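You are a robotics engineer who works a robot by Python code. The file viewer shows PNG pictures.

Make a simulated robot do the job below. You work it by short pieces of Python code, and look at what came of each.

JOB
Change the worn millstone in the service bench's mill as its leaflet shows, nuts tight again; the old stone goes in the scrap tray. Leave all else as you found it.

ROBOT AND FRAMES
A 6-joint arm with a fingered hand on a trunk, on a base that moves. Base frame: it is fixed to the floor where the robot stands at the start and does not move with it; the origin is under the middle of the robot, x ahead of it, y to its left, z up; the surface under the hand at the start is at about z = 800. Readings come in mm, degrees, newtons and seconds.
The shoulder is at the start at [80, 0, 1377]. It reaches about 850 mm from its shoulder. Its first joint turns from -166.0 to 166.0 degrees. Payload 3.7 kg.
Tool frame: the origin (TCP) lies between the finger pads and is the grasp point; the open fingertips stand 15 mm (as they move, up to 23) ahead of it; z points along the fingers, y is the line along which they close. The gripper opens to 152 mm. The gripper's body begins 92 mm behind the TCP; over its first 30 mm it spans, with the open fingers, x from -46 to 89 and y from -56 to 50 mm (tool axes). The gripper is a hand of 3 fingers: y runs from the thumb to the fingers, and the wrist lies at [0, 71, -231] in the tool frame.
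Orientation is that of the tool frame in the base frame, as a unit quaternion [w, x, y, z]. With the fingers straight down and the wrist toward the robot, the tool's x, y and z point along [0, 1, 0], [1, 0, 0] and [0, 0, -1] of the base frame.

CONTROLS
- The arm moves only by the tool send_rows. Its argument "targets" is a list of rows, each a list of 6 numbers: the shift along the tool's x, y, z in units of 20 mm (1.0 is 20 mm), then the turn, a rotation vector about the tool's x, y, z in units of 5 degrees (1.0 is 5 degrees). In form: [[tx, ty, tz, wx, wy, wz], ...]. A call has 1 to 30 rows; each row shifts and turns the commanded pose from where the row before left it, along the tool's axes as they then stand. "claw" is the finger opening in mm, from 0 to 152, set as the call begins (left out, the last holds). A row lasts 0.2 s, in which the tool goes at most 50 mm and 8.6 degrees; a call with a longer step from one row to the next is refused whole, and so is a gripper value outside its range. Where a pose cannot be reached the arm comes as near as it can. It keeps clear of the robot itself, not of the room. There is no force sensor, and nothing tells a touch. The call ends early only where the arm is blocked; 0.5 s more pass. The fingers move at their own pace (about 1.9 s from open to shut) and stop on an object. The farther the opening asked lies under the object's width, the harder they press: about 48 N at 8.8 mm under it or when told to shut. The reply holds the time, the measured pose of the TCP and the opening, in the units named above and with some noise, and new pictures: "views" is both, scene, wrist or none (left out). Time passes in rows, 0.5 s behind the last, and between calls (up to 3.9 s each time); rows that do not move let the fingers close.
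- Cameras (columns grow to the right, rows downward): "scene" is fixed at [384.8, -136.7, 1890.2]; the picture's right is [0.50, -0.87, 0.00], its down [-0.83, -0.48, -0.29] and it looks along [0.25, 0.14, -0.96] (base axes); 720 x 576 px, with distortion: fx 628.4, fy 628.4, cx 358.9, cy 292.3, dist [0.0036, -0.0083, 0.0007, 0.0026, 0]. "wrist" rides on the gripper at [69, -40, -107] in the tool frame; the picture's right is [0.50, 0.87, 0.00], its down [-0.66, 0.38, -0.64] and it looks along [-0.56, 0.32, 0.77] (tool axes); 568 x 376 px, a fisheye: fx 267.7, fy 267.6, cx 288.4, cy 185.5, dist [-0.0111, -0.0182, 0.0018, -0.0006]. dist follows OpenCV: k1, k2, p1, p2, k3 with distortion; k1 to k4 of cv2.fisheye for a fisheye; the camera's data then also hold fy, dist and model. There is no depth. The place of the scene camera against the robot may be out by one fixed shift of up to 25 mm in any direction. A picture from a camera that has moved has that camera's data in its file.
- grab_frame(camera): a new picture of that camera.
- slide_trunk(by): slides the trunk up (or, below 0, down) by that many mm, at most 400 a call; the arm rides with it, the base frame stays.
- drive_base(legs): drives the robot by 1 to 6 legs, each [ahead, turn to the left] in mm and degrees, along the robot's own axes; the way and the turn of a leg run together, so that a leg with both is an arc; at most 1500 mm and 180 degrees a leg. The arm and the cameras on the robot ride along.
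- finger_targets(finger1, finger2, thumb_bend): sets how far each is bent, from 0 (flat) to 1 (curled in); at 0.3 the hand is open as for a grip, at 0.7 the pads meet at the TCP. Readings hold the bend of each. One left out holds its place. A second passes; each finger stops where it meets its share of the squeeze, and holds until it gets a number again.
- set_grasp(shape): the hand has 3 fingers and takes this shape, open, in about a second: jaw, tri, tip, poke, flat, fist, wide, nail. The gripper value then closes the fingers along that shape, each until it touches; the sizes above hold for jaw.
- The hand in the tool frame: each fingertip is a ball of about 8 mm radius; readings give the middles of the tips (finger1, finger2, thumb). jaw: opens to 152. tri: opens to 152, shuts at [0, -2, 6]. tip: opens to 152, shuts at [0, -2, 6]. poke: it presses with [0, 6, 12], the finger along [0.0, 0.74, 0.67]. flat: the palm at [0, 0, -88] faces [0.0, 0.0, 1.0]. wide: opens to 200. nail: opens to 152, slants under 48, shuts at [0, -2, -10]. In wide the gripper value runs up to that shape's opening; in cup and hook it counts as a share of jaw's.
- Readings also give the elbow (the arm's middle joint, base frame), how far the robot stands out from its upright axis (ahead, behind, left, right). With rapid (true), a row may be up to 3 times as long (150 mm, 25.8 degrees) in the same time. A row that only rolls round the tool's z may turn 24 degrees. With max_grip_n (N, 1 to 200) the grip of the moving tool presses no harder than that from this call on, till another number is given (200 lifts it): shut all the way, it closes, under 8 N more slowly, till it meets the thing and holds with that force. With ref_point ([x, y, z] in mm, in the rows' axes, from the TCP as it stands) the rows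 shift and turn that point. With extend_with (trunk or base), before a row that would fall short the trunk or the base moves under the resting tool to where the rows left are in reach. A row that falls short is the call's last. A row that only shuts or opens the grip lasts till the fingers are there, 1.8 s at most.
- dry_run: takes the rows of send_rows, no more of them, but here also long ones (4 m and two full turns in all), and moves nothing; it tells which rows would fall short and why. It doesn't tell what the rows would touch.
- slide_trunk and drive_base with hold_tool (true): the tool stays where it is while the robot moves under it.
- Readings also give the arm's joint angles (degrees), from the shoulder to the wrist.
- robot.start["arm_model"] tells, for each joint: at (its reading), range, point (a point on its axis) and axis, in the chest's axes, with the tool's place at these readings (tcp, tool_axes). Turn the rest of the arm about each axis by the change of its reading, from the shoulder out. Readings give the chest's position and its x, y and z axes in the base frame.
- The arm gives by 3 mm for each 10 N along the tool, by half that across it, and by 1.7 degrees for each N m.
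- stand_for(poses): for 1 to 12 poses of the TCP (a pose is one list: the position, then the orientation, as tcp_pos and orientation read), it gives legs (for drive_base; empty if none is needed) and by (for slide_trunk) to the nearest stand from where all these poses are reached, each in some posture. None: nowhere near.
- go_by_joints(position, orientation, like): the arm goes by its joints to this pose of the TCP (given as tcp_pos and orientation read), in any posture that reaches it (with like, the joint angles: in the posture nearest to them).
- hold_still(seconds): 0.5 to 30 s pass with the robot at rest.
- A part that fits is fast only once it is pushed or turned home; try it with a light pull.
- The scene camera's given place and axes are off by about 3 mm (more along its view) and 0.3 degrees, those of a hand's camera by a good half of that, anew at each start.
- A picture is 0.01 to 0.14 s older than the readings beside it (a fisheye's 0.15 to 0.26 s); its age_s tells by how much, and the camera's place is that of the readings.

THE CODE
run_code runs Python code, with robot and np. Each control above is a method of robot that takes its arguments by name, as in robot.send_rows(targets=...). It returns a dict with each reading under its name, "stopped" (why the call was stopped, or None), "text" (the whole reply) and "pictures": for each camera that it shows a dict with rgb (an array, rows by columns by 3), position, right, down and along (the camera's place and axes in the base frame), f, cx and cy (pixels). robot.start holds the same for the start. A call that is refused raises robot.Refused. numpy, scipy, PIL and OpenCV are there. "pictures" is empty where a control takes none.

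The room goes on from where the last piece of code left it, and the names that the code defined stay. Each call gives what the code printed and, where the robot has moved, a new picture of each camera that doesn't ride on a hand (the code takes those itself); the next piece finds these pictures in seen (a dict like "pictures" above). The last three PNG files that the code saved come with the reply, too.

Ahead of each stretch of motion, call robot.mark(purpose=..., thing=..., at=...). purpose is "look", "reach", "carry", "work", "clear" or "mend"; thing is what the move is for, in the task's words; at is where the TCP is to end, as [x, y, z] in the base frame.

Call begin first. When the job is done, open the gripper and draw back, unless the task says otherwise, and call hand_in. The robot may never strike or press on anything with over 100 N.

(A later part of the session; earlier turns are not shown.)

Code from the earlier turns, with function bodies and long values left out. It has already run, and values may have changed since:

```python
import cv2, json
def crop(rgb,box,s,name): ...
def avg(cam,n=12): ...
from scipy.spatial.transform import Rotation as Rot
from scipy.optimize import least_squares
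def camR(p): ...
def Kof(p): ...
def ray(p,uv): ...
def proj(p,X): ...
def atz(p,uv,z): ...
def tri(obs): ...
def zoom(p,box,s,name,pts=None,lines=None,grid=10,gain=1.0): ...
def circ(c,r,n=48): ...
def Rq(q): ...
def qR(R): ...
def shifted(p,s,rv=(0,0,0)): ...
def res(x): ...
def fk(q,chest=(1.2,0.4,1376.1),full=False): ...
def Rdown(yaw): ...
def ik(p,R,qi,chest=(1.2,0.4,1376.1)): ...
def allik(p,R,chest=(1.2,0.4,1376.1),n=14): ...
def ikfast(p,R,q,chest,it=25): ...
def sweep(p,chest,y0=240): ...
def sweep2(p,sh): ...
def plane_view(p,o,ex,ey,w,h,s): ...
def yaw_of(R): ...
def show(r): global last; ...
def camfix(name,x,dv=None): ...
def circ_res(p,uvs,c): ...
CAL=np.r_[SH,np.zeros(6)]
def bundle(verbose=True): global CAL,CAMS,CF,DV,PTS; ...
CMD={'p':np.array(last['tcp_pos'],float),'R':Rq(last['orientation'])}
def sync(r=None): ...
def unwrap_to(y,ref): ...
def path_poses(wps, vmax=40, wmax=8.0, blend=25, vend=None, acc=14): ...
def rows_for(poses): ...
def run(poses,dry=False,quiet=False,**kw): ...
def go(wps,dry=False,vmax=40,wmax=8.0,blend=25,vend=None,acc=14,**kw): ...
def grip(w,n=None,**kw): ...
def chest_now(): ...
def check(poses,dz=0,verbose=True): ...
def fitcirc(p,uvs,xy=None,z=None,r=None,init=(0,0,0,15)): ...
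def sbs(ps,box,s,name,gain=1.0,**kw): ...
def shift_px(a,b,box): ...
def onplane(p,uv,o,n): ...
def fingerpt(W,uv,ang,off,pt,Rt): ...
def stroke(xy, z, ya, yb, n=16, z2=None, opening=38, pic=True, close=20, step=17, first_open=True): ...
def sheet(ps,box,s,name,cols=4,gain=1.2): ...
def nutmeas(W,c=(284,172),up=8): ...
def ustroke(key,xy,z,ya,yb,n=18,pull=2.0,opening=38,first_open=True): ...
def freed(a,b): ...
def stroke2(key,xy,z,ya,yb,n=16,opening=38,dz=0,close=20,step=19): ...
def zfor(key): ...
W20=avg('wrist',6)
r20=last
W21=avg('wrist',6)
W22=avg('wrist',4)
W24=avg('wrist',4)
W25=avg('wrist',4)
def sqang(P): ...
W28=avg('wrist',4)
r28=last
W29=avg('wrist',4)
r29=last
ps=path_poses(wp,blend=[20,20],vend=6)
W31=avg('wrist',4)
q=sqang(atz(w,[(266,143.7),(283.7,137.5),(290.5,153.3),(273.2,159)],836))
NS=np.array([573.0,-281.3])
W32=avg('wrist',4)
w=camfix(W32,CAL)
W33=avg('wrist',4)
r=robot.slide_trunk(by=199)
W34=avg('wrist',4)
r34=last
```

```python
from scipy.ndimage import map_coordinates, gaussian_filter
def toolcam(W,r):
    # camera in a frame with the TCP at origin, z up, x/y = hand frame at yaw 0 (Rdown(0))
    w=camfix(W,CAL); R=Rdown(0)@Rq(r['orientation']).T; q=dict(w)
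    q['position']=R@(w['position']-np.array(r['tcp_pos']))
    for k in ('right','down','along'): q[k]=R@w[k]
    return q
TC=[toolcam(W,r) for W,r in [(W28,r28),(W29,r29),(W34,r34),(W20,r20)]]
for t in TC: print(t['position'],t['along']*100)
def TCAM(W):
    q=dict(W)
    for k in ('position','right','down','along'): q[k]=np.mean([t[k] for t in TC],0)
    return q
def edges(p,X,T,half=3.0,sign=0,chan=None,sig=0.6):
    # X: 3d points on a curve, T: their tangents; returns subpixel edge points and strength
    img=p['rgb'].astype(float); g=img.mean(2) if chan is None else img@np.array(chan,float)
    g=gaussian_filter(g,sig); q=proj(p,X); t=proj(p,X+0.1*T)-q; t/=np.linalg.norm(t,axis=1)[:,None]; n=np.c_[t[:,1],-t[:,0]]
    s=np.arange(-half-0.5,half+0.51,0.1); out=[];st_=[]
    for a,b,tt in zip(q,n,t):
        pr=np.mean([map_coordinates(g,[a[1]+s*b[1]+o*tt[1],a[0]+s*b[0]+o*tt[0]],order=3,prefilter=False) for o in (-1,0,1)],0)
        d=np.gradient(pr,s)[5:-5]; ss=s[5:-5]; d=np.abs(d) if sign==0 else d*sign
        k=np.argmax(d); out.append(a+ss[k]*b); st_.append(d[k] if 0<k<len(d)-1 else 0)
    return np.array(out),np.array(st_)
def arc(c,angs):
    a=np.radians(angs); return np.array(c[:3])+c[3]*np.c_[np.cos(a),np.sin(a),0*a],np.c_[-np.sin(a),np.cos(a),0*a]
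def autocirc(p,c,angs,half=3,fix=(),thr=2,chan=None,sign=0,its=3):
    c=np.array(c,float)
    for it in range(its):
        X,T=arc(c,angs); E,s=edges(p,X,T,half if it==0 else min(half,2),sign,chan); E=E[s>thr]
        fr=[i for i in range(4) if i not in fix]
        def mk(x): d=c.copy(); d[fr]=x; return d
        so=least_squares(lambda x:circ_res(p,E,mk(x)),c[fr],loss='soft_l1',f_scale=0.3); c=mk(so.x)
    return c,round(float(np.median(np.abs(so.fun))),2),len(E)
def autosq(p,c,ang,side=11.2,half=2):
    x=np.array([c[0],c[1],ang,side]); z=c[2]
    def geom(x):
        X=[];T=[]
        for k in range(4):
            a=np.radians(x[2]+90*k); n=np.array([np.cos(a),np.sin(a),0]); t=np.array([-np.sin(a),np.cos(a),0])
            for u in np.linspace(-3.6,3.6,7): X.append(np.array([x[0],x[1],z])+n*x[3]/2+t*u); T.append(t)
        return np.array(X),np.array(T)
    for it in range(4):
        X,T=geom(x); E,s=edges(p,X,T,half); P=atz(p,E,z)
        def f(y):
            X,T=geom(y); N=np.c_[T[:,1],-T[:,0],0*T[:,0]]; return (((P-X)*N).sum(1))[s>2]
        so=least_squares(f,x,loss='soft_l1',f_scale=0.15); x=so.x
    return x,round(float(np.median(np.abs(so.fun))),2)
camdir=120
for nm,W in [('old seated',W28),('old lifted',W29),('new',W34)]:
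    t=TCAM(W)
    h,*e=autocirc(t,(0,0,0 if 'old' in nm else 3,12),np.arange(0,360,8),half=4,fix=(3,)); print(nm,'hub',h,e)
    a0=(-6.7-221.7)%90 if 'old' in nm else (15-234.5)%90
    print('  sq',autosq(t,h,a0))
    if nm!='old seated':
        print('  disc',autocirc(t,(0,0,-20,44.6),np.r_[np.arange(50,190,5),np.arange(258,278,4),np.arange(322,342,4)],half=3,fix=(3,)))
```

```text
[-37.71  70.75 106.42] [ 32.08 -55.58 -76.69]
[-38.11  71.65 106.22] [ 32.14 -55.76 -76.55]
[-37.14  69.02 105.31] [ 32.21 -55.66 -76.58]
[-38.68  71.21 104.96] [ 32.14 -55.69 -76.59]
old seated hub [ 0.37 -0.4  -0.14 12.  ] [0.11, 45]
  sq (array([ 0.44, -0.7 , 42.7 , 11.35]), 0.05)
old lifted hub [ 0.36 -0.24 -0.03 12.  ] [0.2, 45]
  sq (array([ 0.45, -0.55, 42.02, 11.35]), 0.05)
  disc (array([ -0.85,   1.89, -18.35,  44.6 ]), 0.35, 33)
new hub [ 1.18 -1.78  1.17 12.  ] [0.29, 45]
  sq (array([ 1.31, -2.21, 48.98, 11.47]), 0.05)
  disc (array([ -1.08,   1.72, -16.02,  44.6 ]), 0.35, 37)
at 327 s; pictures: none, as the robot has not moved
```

```python
wp=[(648.6,-19.8,1040,215),(648.6,-19.8,1006,215)]
ps=path_poses(wp,blend=14,vend=5,vmax=34); ps+= [ps[-1]]*2
o=check(ps,verbose=False); print(max(e for q,e in o), [np.round(p[0]) for p in ps[-7:]])
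run(ps)
W35=avg('wrist',6); r35=last
zoom(W35,(150,20,420,240),5,'a.png',gain=1.2)
```

```text
0.04403413369925482 [array([ 631.,  -79., 1039.]), array([ 641.,  -47., 1039.]), array([ 649.,  -20., 1030.]), array([ 649.,  -20., 1011.]), array([ 649.,  -20., 1006.]), array([ 649.,  -20., 1006.]), array([ 649.,  -20., 1006.])]
t 330.1 pos [647.5, -20.6, 1007.6] yaw 215.1 zaxis [-0.25  0.26] w 23.6 stop None | j [-40.7, 22.3, 0.0, 90.7, 20.3, -78.2, 150.4] chestz 1471.0
   tips [[14.2, 8.0, 5.2], [-15.5, 8.1, 5.4], [-0.5, -16.2, 4.0]] [0.66, 0.66, 0.64]
   rows 13 err [-1.1 -0.8  1.6] rot [0.26 0.25 0.08]
at 330 s; pictures: scene, a.png
```

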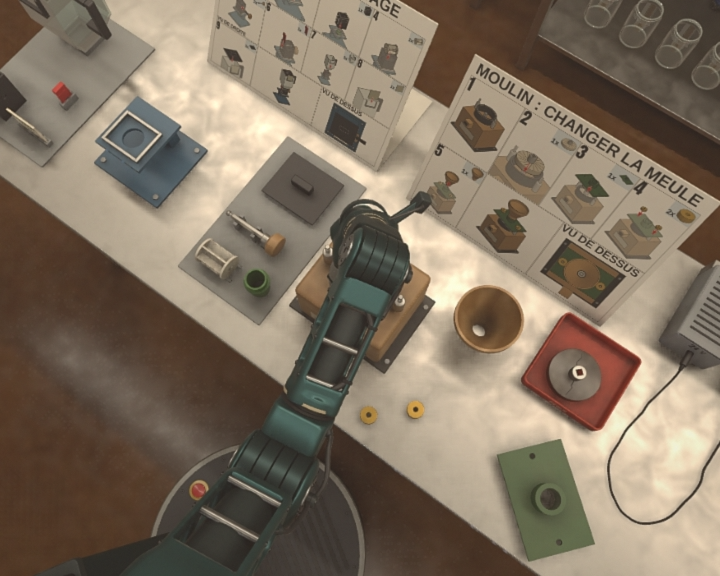

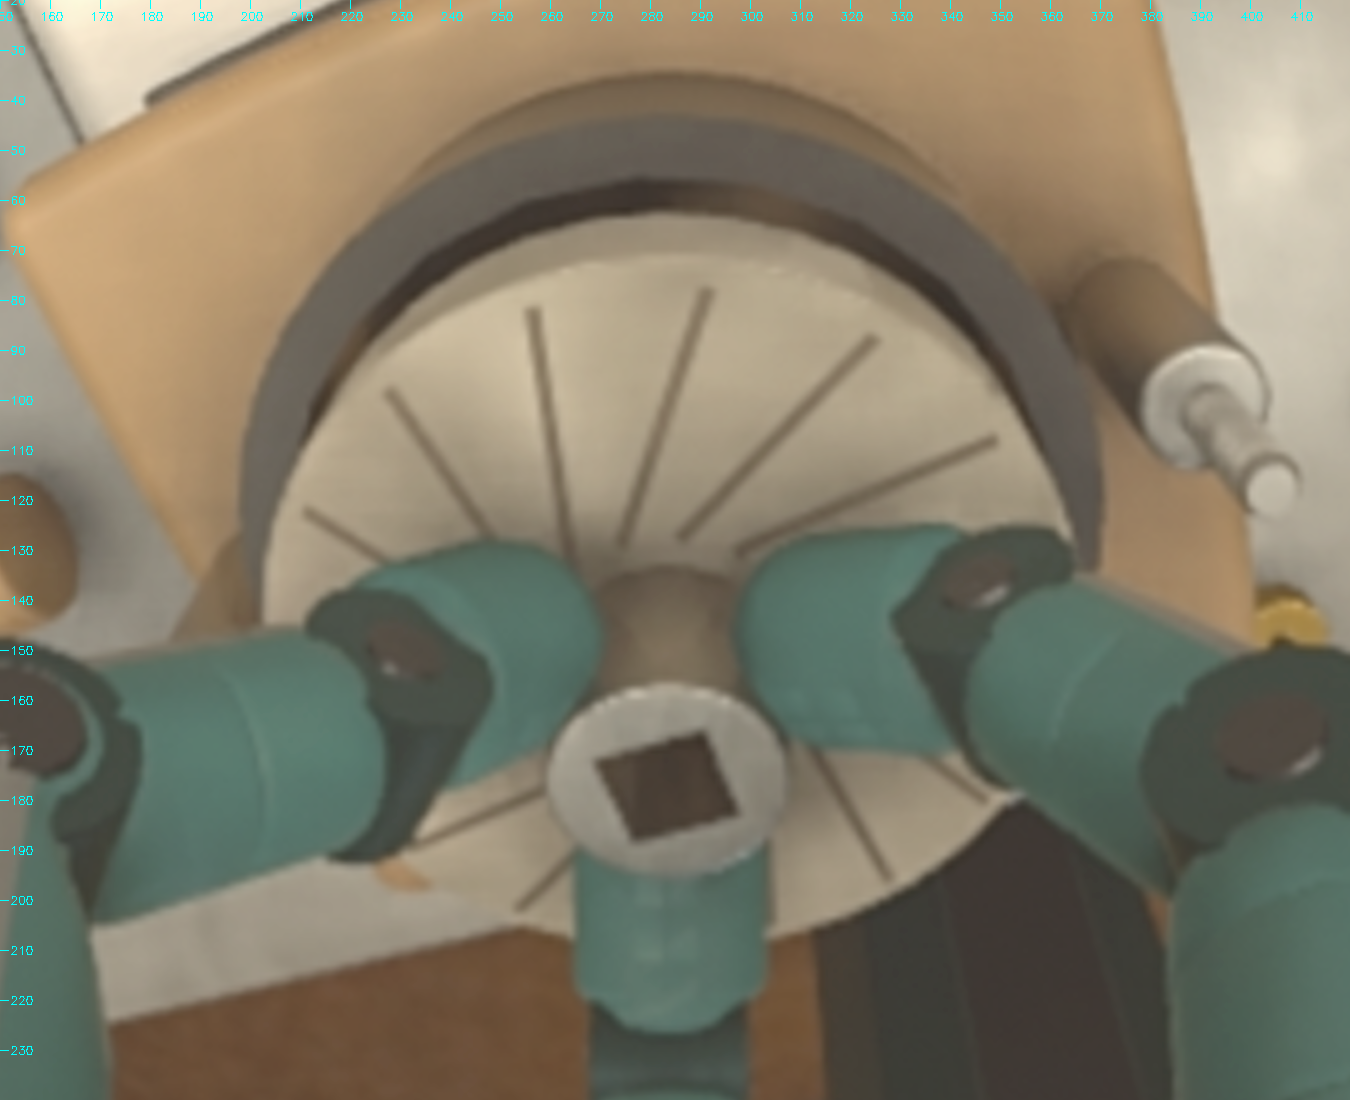

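```python
def ringfit(W,z,angs,r=54.2,fix=(3,)):
    return autocirc(TCAM(W),(0,0,z,r),angs,half=4,fix=fix,chan=(1,0,-1),thr=1.5)
A=np.r_[np.arange(35,206,5)]
print('seated',ringfit(W28,-2,np.r_[np.arange(60,185,5),np.arange(245,280,5),np.arange(320,355,5)],fix=()),ringfit(W28,-2,np.r_[np.arange(60,185,5),np.arange(245,280,5),np.arange(320,355,5)]))
print('old lifted',ringfit(W29,-49,A),ringfit(W29,-49,A,fix=(2,3)))
print('now',ringfit(W35,-42,A),ringfit(W35,-41.7,A,fix=(2,3)))
t=TCAM(W35)
print(autosq(t,(1,-2,2.3),49),autosq(TCAM(W28),(0,0,0),42.7))
print('disc',autocirc(t,(0,0,-18,44.6),np.r_[np.arange(35,205,5),np.arange(258,278,4),np.arange(322,342,4)],half=3,fix=()))
zoom(t,(150,20,420,240),5,'a.png',gain=1.2,lines=[circ((0,0,-41.7),54.2),circ((0,0,-18),44.4),circ((0,0,-33),44.4)])
```

```text
seated (array([-5.06,  9.4 , 12.2 , 47.95]), 0.1, 35) (array([-0.78,  1.42,  0.01, 54.2 ]), 0.1, 35)
old lifted (array([ -1.05,   0.24, -46.49,  54.2 ]), 0.09, 35) (array([ -0.95,   0.03, -49.  ,  54.2 ]), 0.39, 35)
now (array([ -1.38,   1.64, -39.38,  54.2 ]), 0.1, 35) (array([ -1.32,   1.43, -41.7 ,  54.2 ]), 0.4, 35)
(array([ 0.85, -1.34, 49.57, 11.33]), 0.05) (array([ 0.4 , -0.61, 42.74, 11.34]), 0.05)
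disc (array([  74.65, -139.72, -266.7 ,  136.27]), 0.28, 37)
at 330 s; pictures: a.png
```

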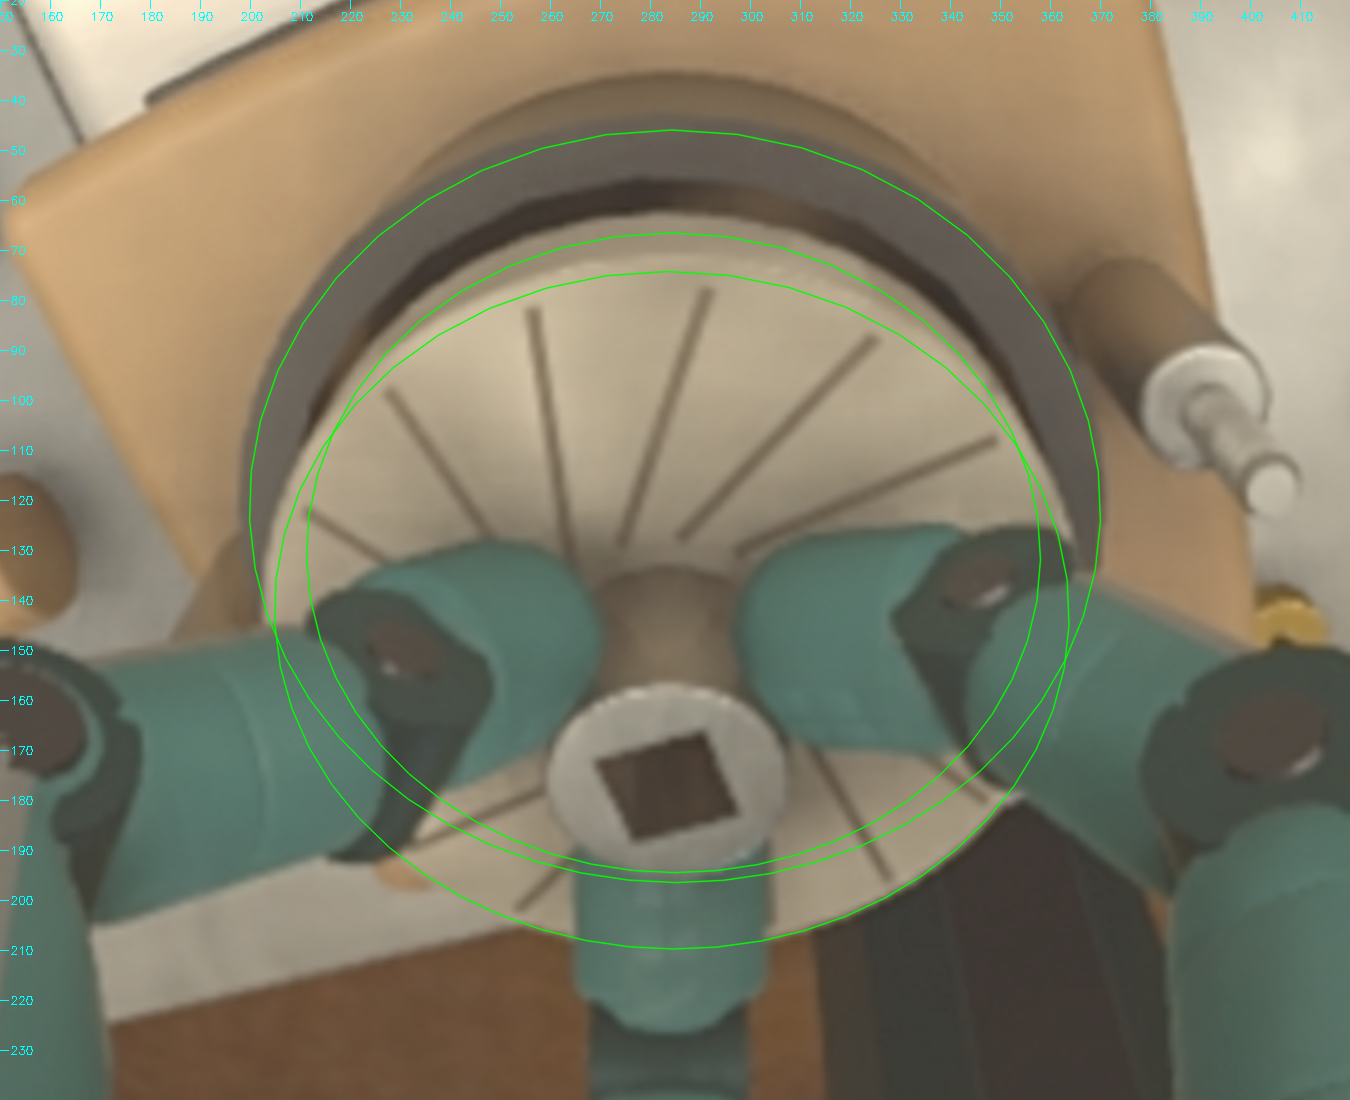

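```python
SC2=np.array([649.0,-19.9])
run([(np.r_[SC2,z],215) for z in (1002,998,994,991,988,986)])
W36=avg('wrist',4); r36=last
zoom(W36,(150,20,420,240),5,'a.png',gain=1.2)
```

```text
t 331.8 pos [648.7, -19.6, 987.3] yaw 215.1 zaxis [-0.25  0.26] w 23.6 stop None | j [-40.8, 21.7, 0.0, 87.1, 20.7, -74.3, 149.0] chestz 1471.0
   tips [[14.2, 8.0, 5.2], [-15.5, 8.1, 5.4], [-0.5, -16.2, 4.0]] [0.66, 0.66, 0.64]
   rows 6 err [-0.3  0.3  1.3] rot [0.26 0.25 0.08]
at 332 s; pictures: scene, a.png
```

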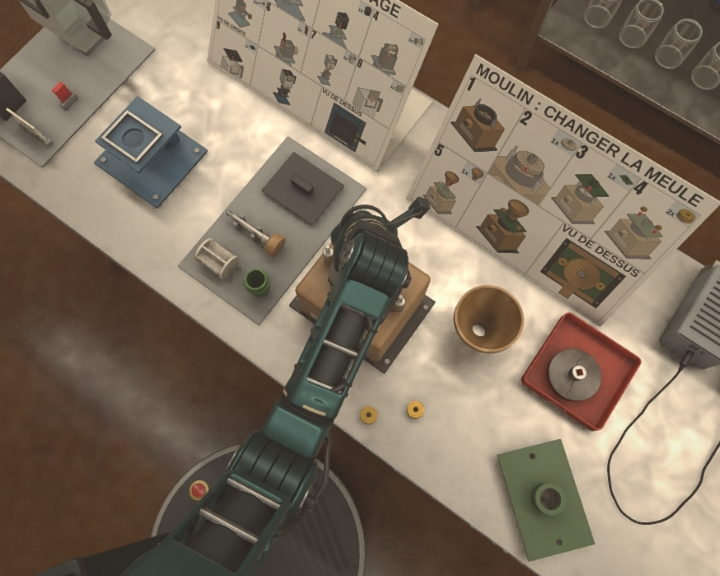

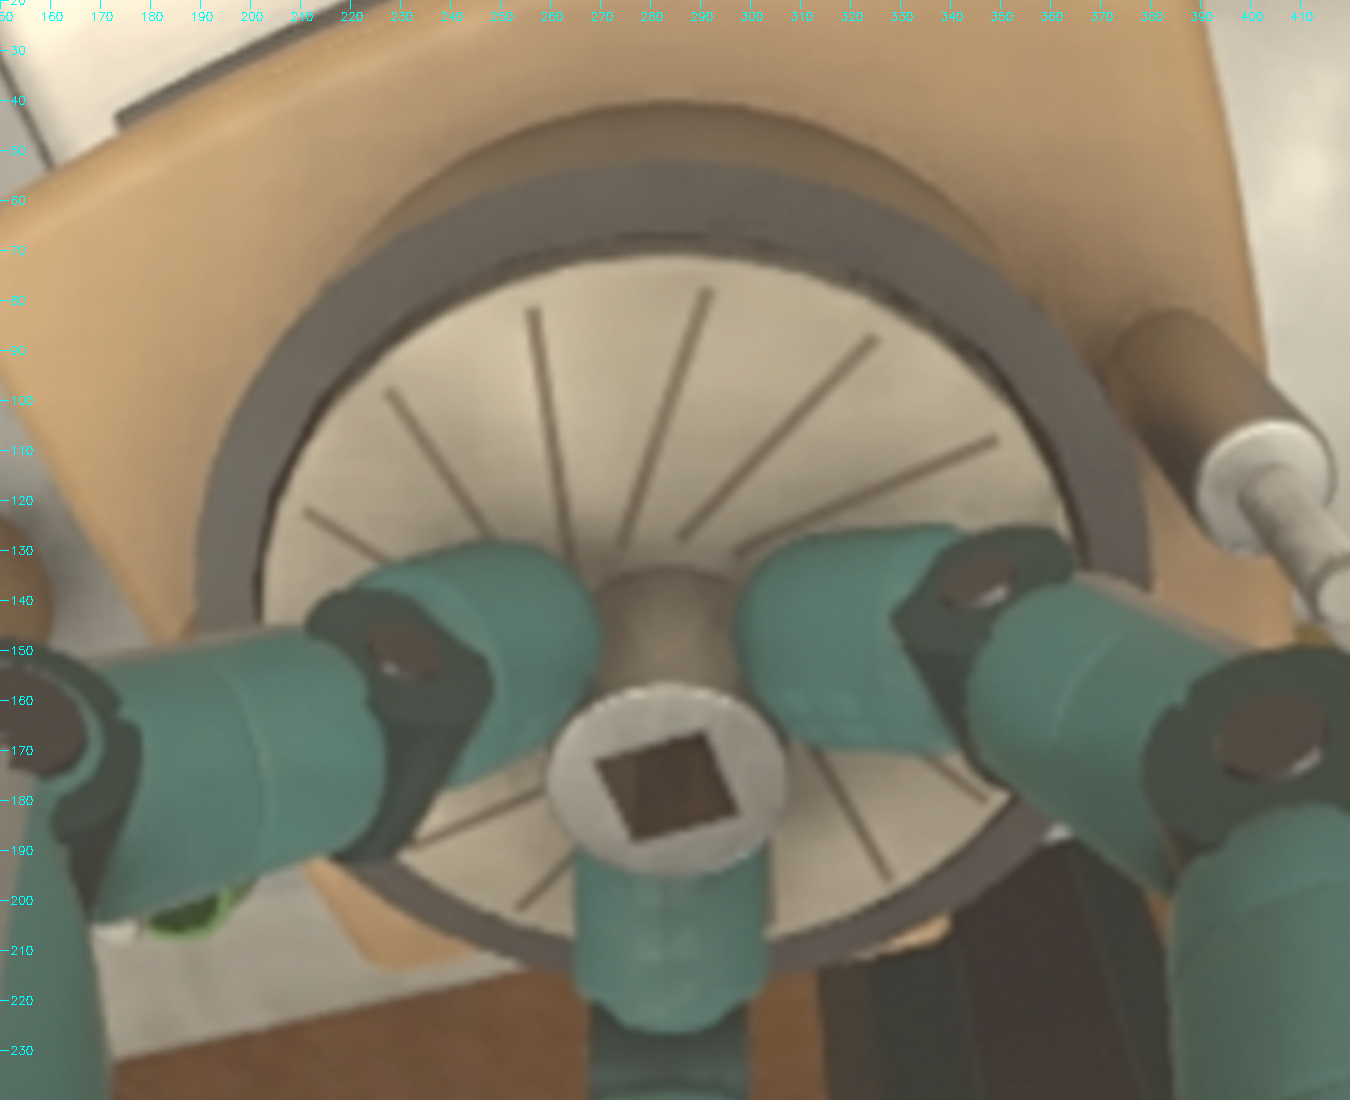

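```python
run([(np.r_[SC2,z],215) for z in (982,977)])
if last['tcp_pos'][2]<981:
    run([(np.r_[SC2,z],215) for z in (972,967,964,962,961,961)])
W37=avg('wrist',4); r37=last
zoom(W37,(150,20,420,260),5,'a.png',gain=1.2)
print(ringfit(W37,0,np.r_[np.arange(60,185,5),np.arange(245,280,5),np.arange(320,355,5)]),autosq(TCAM(W37),(1,-2,2.3),49))
```

```text
t 332.7 pos [648.1, -19.1, 978.1] yaw 215.1 zaxis [-0.25  0.26] w 23.7 stop None | j [-40.8, 21.4, 0.0, 85.6, 20.9, -72.7, 148.3] chestz 1471.0
   tips [[14.2, 8.0, 5.2], [-15.5, 8.1, 5.4], [-0.5, -16.2, 4.0]] [0.66, 0.66, 0.64]
   rows 2 err [-0.9  0.8  1.1] rot [0.26 0.25 0.08]
t 334.4 pos [648.9, -19.0, 964.8] yaw 215.1 zaxis [-0.05  0.15] w 23.6 stop None | j [-40.7, 21.1, 0.0, 83.2, 21.3, -70.1, 147.2] chestz 1471.3
   tips [[14.2, 8.0, 5.2], [-15.5, 8.1, 5.4], [-0.5, -16.2, 4.0]] [0.67, 0.66, 0.64]
   rows 6 err [-0.1  0.9  3.8] rot [0.15 0.05 0.08]
(array([-0.35,  0.37,  2.52, 54.2 ]), 0.19, 36) (array([ 0.79, -1.47, 49.14, 11.41]), 0.01)
at 334 s; pictures: scene, a.png
```

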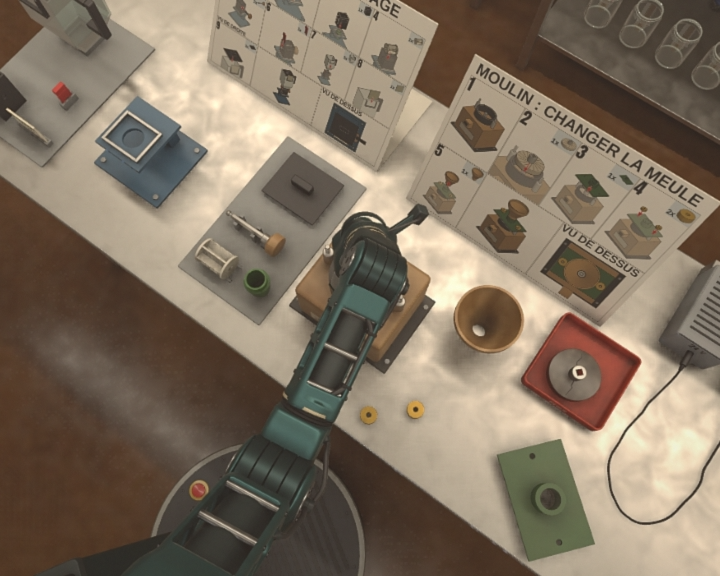

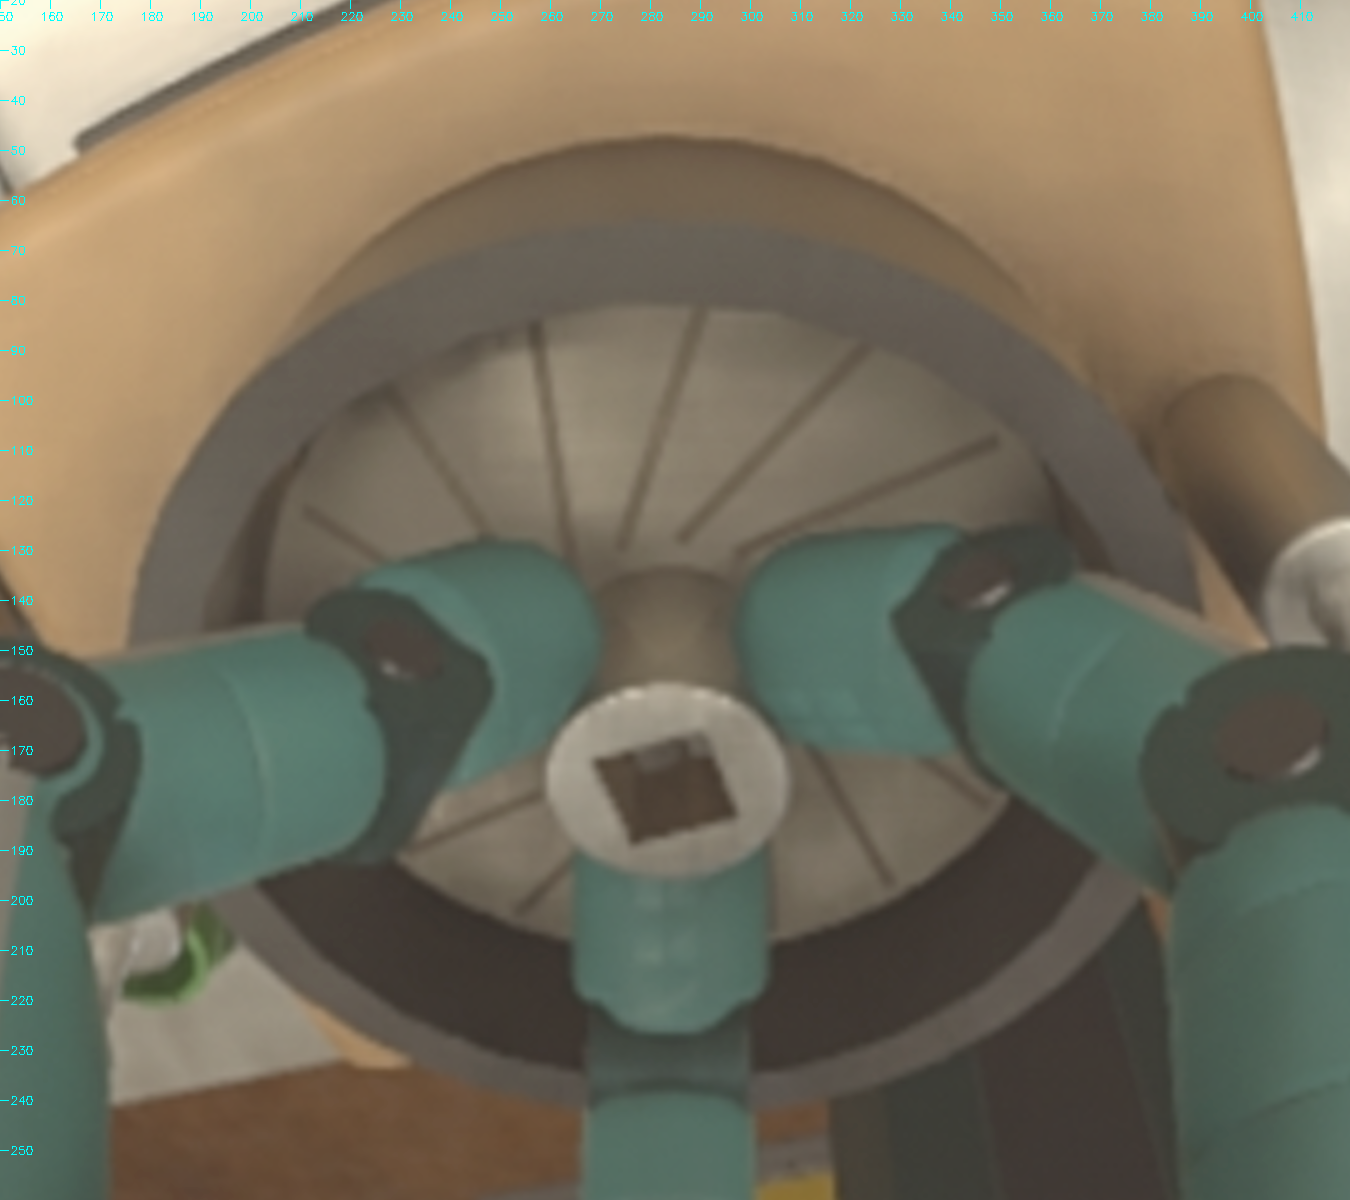

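```python
robot.mark(purpose='clear',thing='new millstone',at=[649,-19.9,1000])
run([(np.r_[SC2,z],215) for z in (963.5,964.5,972,988,1000)],claw=28)
W38=avg('wrist',4); r38=last
zoom(W38,(150,20,420,260),5,'a.png',gain=1.2)
def platefit(p,x0,dims=(55.5,84.2),freedims=False,tilt=True,draw=None,half=4,mask=None):
    # x: cx,cy,ztop,yaw,tx,ty ; plate x = short half dim
    def geom(x):
        R=Rot.from_euler('xy',[x[4],x[5]],degrees=True).as_matrix()@Rot.from_euler('z',x[3],degrees=True).as_matrix()
        a,b=(x[6],x[7]); X=[];T=[]
        for s in (1,-1):
            for v in np.linspace(-80,80,33): X.append([s*a,v,-(3.5 if s==1 else 0)*0]); T.append([0,1,0])
            for u in np.linspace(-52,52,21): X.append([u,s*b,0]); T.append([1,0,0])
        for t in np.radians(np.arange(0,360,10)): X.append([x[8]*np.cos(t),x[8]*np.sin(t),x[9]]); T.append([-np.sin(t),np.cos(t),0])
        return np.array(X)@R.T+x[:3],np.array(T)@R.T
    x=np.r_[x0,dims,16.5,29.7] if len(x0)==6 else np.array(x0,float)
    fr=[0,1,2,3]+([4,5] if tilt else [])+([6,7,8] if freedims else [])
    for it in range(4):
        X,T=geom(x); q=proj(p,X); E,s=edges(p,X,T,half if it<2 else 1.5,chan=(-1,1.2,0)); E2,s2=edges(p,X[-36:],T[-36:],half if it<2 else 1.5)
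        E[-36:]=E2; s[-36:]=s2
        ok=s>2
        if mask is not None: ok&=~mask[np.clip(q[:,1].round().astype(int),0,375),np.clip(q[:,0].round().astype(int),0,567)]
        def f(y):
            z=x.copy(); z[fr]=y; X,T=geom(z); q=proj(p,X); t=proj(p,X+0.1*T)-q; t/=np.linalg.norm(t,axis=1)[:,None]; e=E-q
            return (e[:,0]*t[:,1]-e[:,1]*t[:,0])[ok]
        so=least_squares(f,x[fr],loss='soft_l1',f_scale=0.3); x[fr]=so.x
    if draw:
        X,T=geom(x); zoom(p,(60,20,510,290),3,draw,pts=X[ok],gain=1.2)
    return x,round(float(np.median(np.abs(so.fun))),2),int(ok.sum())
def fingermask(W):
    im=cv2.GaussianBlur(W['rgb'],(0,0),1).astype(float); R,G,B=im[...,0],im[...,1],im[...,2]
    m=((B>R+2)&(G>R+5))
    m=cv2.morphologyEx(m.astype(np.uint8),cv2.MORPH_CLOSE,np.ones((15,15),np.uint8))
    m=cv2.dilate(m,np.ones((9,9),np.uint8))>0
    m[135:,:160]=True; m[135:,400:]=True; m[:140,:]&=m[:140,:]
    return m
PF20=platefit(TCAM(W20),np.array([0,0,-24,120,0,0.]),freedims=True,tilt=False,mask=fingermask(W20),draw='b.png'); print(PF20)
for nm,W,z,yw in [('W20',W20,-24,120),('W21',W21,-24,120),('W22',W22,-24,121.5),('W24',W24,-24,123),('W25',W25,-55,123)]:
    print(nm,platefit(TCAM(W),np.r_[0,0,z,yw,0,0,PF20[0][6:]],mask=fingermask(W)))
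```

```text
t 336.5 pos [648.7, -18.1, 1000.0] yaw 215.1 zaxis [-0.25  0.26] w 28.8 stop None | j [-40.8, 22.3, 0.0, 89.0, 20.4, -76.7, 149.9] chestz 1471.2
   tips [[19.0, 10.8, 6.2], [-18.5, 10.8, 6.5], [0.4, -22.3, 5.9]] [0.63, 0.63, 0.62]
   rows 5 err [-0.3  1.8  0. ] rot [0.26 0.25 0.08]
(array([  0.19,  -0.75, -24.65, 120.38,   0.  ,   0.  ,  56.89,  87.04,  16.84,  29.7 ]), 0.16, 103)
W20 (array([  0.16,  -1.09, -25.05, 120.1 ,  -0.35,   0.27,  56.89,  87.04,  16.84,  29.7 ]), 0.2, 112)
W21 (array([  0.23,  -0.89, -25.02, 120.64,   0.06,  -0.04,  56.89,  87.04,  16.84,  29.7 ]), 0.1, 111)
W22 (array([  0.49,  -1.68, -25.67, 122.13,  -0.85,  -0.39,  56.89,  87.04,  16.84,  29.7 ]), 0.22, 93)
W24 (array([  0.36,  -1.84, -24.85, 123.29,  -0.75,  -0.1 ,  56.89,  87.04,  16.84,  29.7 ]), 0.2, 92)
W25 (array([  0.25,  -2.28, -60.27, 123.42,   0.04,  -0.02,  56.89,  87.04,  16.84,  29.7 ]), 0.29, 107)
at 337 s; pictures: scene, a.png, b.png
```

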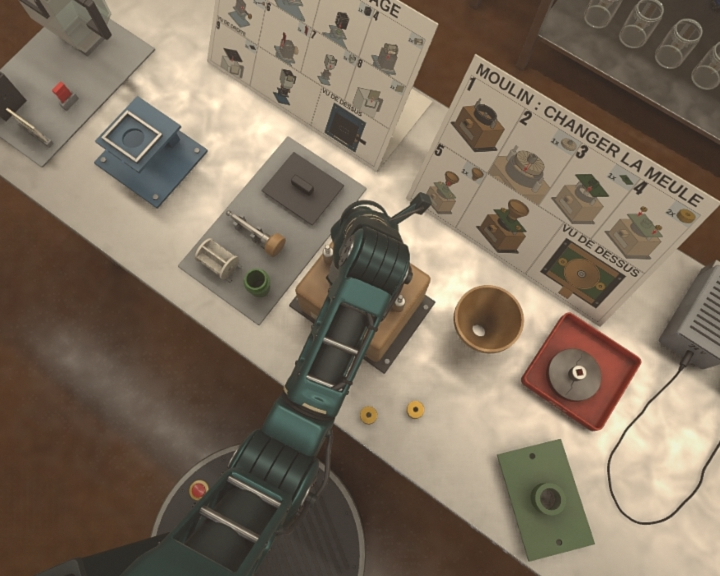

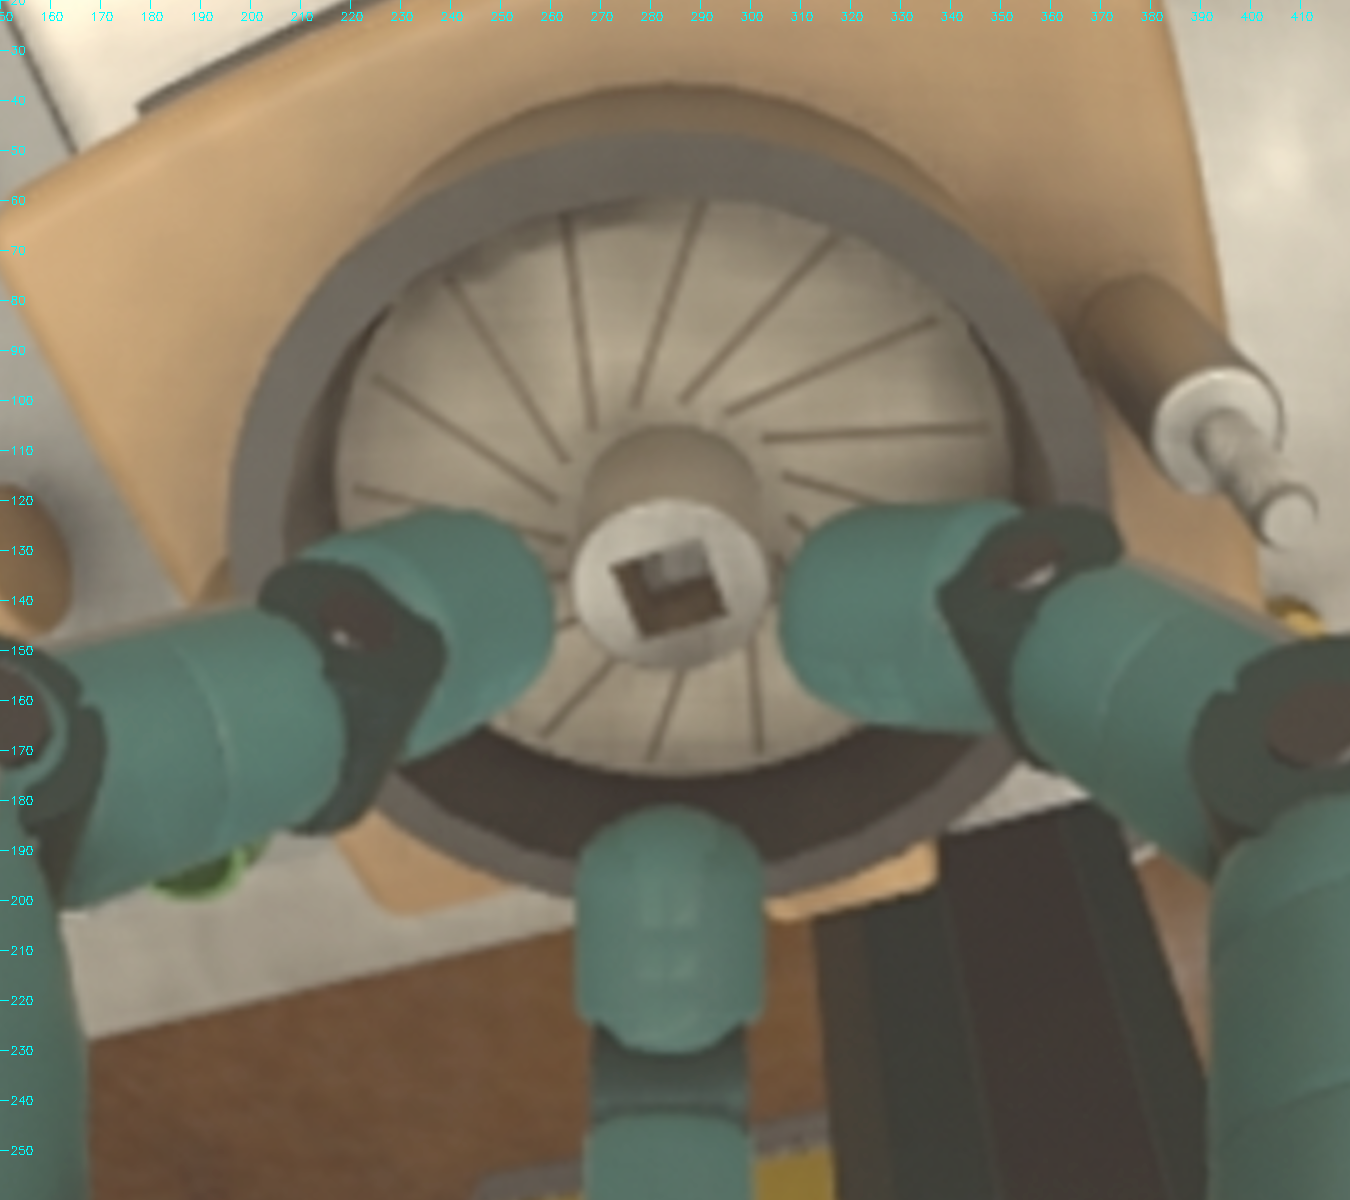

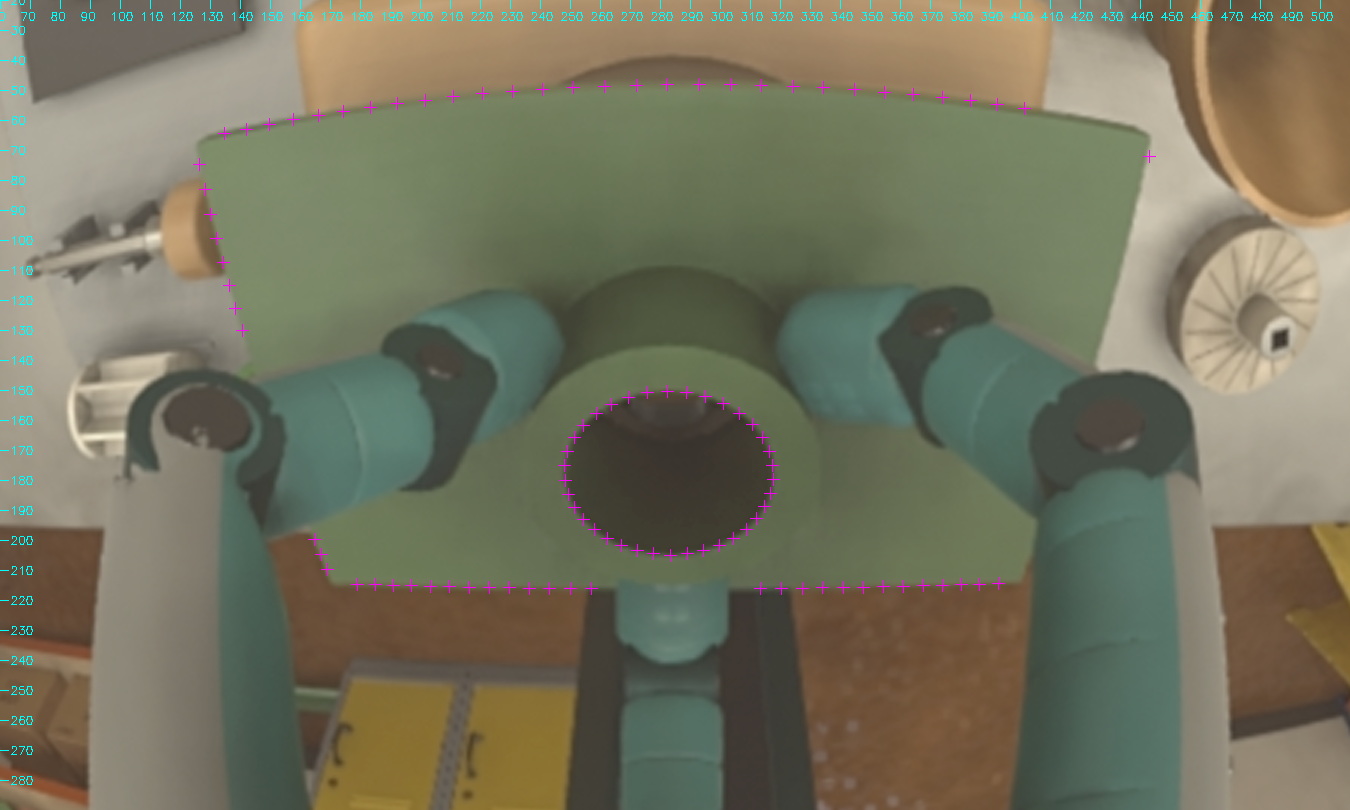

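```python
robot.mark(purpose='reach',thing='cover plate',at=[508,-439.5,843])
wp=[(645,-30,1030,215),(560,-280,960,200),(509.5,-440,915,193),(509.5,-440,872,193)]
ps=path_poses(wp,blend=[15,80,35],vend=6); ps.append(ps[-1])
o=check(ps+[(np.array([509.5,-440,842.]),193)])
```

```text
[ 647.  -24. 1012.] 215 [ -3.  22.  91.  20. -79. 150.] 0.0
[ 641.  -42. 1027.] 214 [ -0.  22.  95.  21. -83. 150.] 0.0
[ 629.  -76. 1017.] 212 [  4.  20.  97.  23. -83. 148.] 0.0
[ 618. -110. 1007.] 210 [  9.  18.  98.  24. -83. 145.] 0.0
[ 606. -145.  998.] 208 [ 14.  16.  98.  26. -83. 142.] 0.0
[ 594. -179.  988.] 206 [ 19.  15.  97.  28. -83. 138.] 0.0
[ 583. -214.  979.] 204 [ 25.  15.  96.  29. -83. 135.] 0.0
[ 571. -248.  969.] 202 [ 30.  15.  93.  31. -82. 131.] 0.0
[ 560. -283.  959.] 200 [ 35.  16.  90.  32. -81. 127.] 0.0
[ 548. -317.  950.] 198 [ 40.  18.  85.  34. -81. 123.] 0.0
[ 537. -352.  940.] 197 [ 44.  20.  79.  35. -80. 119.] 0.0
[ 526. -386.  930.] 195 [ 48.  23.  73.  36. -78. 114.] 0.0
[ 516. -421.  919.] 194 [ 52.  27.  64.  37. -75. 109.] 0.0
[ 510. -440.  896.] 193 [ 54.  30.  53.  39. -70. 103.] 0.0
[ 510. -440.  878.] 193 [ 54.  32.  45.  41. -66.  99.] 0.0
[ 510. -440.  872.] 193 [ 54.  33.  43.  41. -64.  98.] 0.0
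[ 510. -440.  872.] 193 [ 54.  33.  43.  41. -64.  98.] 0.0
[ 510. -440.  842.] 193 [ 54.  42.  16.  49. -52.  83.] 0.0
at 337 s; pictures: none, as the robot has not moved
```

```python
wp=[(645,-30,1030,215),(560,-280,960,197),(509.5,-440,915,186),(509.5,-440,872,186)]
ps=path_poses(wp,blend=[15,80,35],vend=6); ps.append(ps[-1])
print(check(ps+[(np.array([509.5,-440,842.]),186)],verbose=False)[-1])
run(ps,claw=64)
W39=avg('wrist',4); r39=last
def edges_col(p,X,T,half=3.0,sig=0.6):
    img=p['rgb'].astype(float); gs=[gaussian_filter(img[...,c],sig) for c in range(3)]
    q=proj(p,X); t=proj(p,X+0.1*T)-q; t/=np.linalg.norm(t,axis=1)[:,None]; n=np.c_[t[:,1],-t[:,0]]
    s=np.arange(-half-0.5,half+0.51,0.1)
    P=q[:,None,None,:]+s[None,:,None,None]*n[:,None,None,:]+np.array([-1,0,1.])[None,None,:,None]*t[:,None,None,:]
    pr=np.stack([map_coordinates(g,[P[...,1],P[...,0]],order=3,prefilter=False).mean(2) for g in gs],-1)
    d=np.linalg.norm(np.gradient(pr,s,axis=1),axis=2)[:,5:-5]; ss=s[5:-5]; k=d.argmax(1)
    return q+ss[k][:,None]*n,np.where((k>0)&(k<len(ss)-1),d.max(1),0)
def platefit(p,x0,freedims=False,tilt=True,draw=None,half=4,mask=None):
    def geom(x):
        R=Rot.from_euler('xy',[x[4],x[5]],degrees=True).as_matrix()@Rot.from_euler('z',x[3],degrees=True).as_matrix()
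        a,b=(x[6],x[7]); X=[];T=[]
        for s in (1,-1):
            for v in np.linspace(-80,80,33): X.append([s*a,v,-4 if s==1 else 0]); T.append([0,1,0])
            for u in np.linspace(-52,52,21): X.append([u,s*b,0]); T.append([1,0,0])
        for t in np.radians(np.arange(0,360,10)): X.append([x[8]*np.cos(t),x[8]*np.sin(t),x[9]]); T.append([-np.sin(t),np.cos(t),0])
        return np.array(X)@R.T+x[:3],np.array(T)@R.T
    x=np.array(x0,float)
    fr=[0,1,2,3]+([4,5] if tilt else [])+([6,7,8] if freedims else [])
    for it in range(5):
        X,T=geom(x); q=proj(p,X); E,s=edges_col(p,X,T,half if it<3 else 1.5)
        ok=s>5
        if mask is not None: ok&=~mask[np.clip(q[:,1].round().astype(int),0,375),np.clip(q[:,0].round().astype(int),0,567)]
        def f(y):
            z=x.copy(); z[fr]=y; X,T=geom(z); q=proj(p,X); t=proj(p,X+0.1*T)-q; t/=np.linalg.norm(t,axis=1)[:,None]; e=E-q
            return (e[:,0]*t[:,1]-e[:,1]*t[:,0])[ok]
        so=least_squares(f,x[fr],loss='soft_l1',f_scale=0.3); x[fr]=so.x
    if draw:
        X,T=geom(x); zoom(p,(60,20,510,290),3,draw,pts=X[ok],gain=1.2)
    return x,round(float(np.median(np.abs(so.fun))),2),int(ok.sum())
PF20=platefit(TCAM(W20),np.r_[0,-.5,-24.6,120.3,0,0,56.5,86.5,16.8,29.7],freedims=True,tilt=False,mask=fingermask(W20),draw='b.png'); print(PF20)
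DIM=PF20[0][6:]
for nm,W,z,yw in [('W20',W20,-24.5,120),('W21',W21,-24.5,120.5),('W25',W25,-59,123)]:
    print(nm,platefit(TCAM(W),np.r_[0,-1,z,yw,0,0,DIM],mask=fingermask(W)))
print(platefit(TCAM(W39),np.r_[0,-1,-54,127.4,0,0,DIM],mask=fingermask(W39),draw='a.png',half=6))
```

```text
(array([ 53.83,  35.58,   0.  ,  29.63,  44.78, -52.08,  95.82]), np.float64(0.020911147936815318))
t 340.1 pos [509.0, -440.5, 873.3] yaw 185.9 zaxis [-0.25  0.07] w 64.3 stop None | j [16.3, 30.0, 0.0, 47.9, 38.9, -61.5, 106.2] chestz 1471.3
   tips [[34.0, 19.7, 5.8], [-35.1, 20.1, 6.3], [0.1, -39.6, 5.4]] [0.54, 0.53, 0.53]
   rows 17 err [-0.5 -0.5  1.3] rot [ 0.07  0.25 -0.09]
(array([  0.45,  -1.42, -25.53, 120.38,   0.  ,   0.  ,  57.15,  87.39,  16.99,  29.7 ]), 0.2, 114)
W20 (array([  0.44,  -1.45, -25.56, 120.25,  -0.15,   0.23,  57.15,  87.39,  16.99,  29.7 ]), 0.1, 114)
W21 (array([  0.47,  -1.36, -25.71, 120.65,   0.08,  -0.  ,  57.15,  87.39,  16.99,  29.7 ]), 0.1, 113)
W25 (array([ -0.06,  -1.73, -58.67, 123.41,  -0.13,   0.09,  57.15,  87.39,  16.99,  29.7 ]), 0.1, 126)
(array([  1.64,  -1.85, -57.57, 127.34,   0.15,   0.1 ,  57.15,  87.39,  16.99,  29.7 ]), 0.1, 123)
at 340 s; pictures: scene, b.png, a.png
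```

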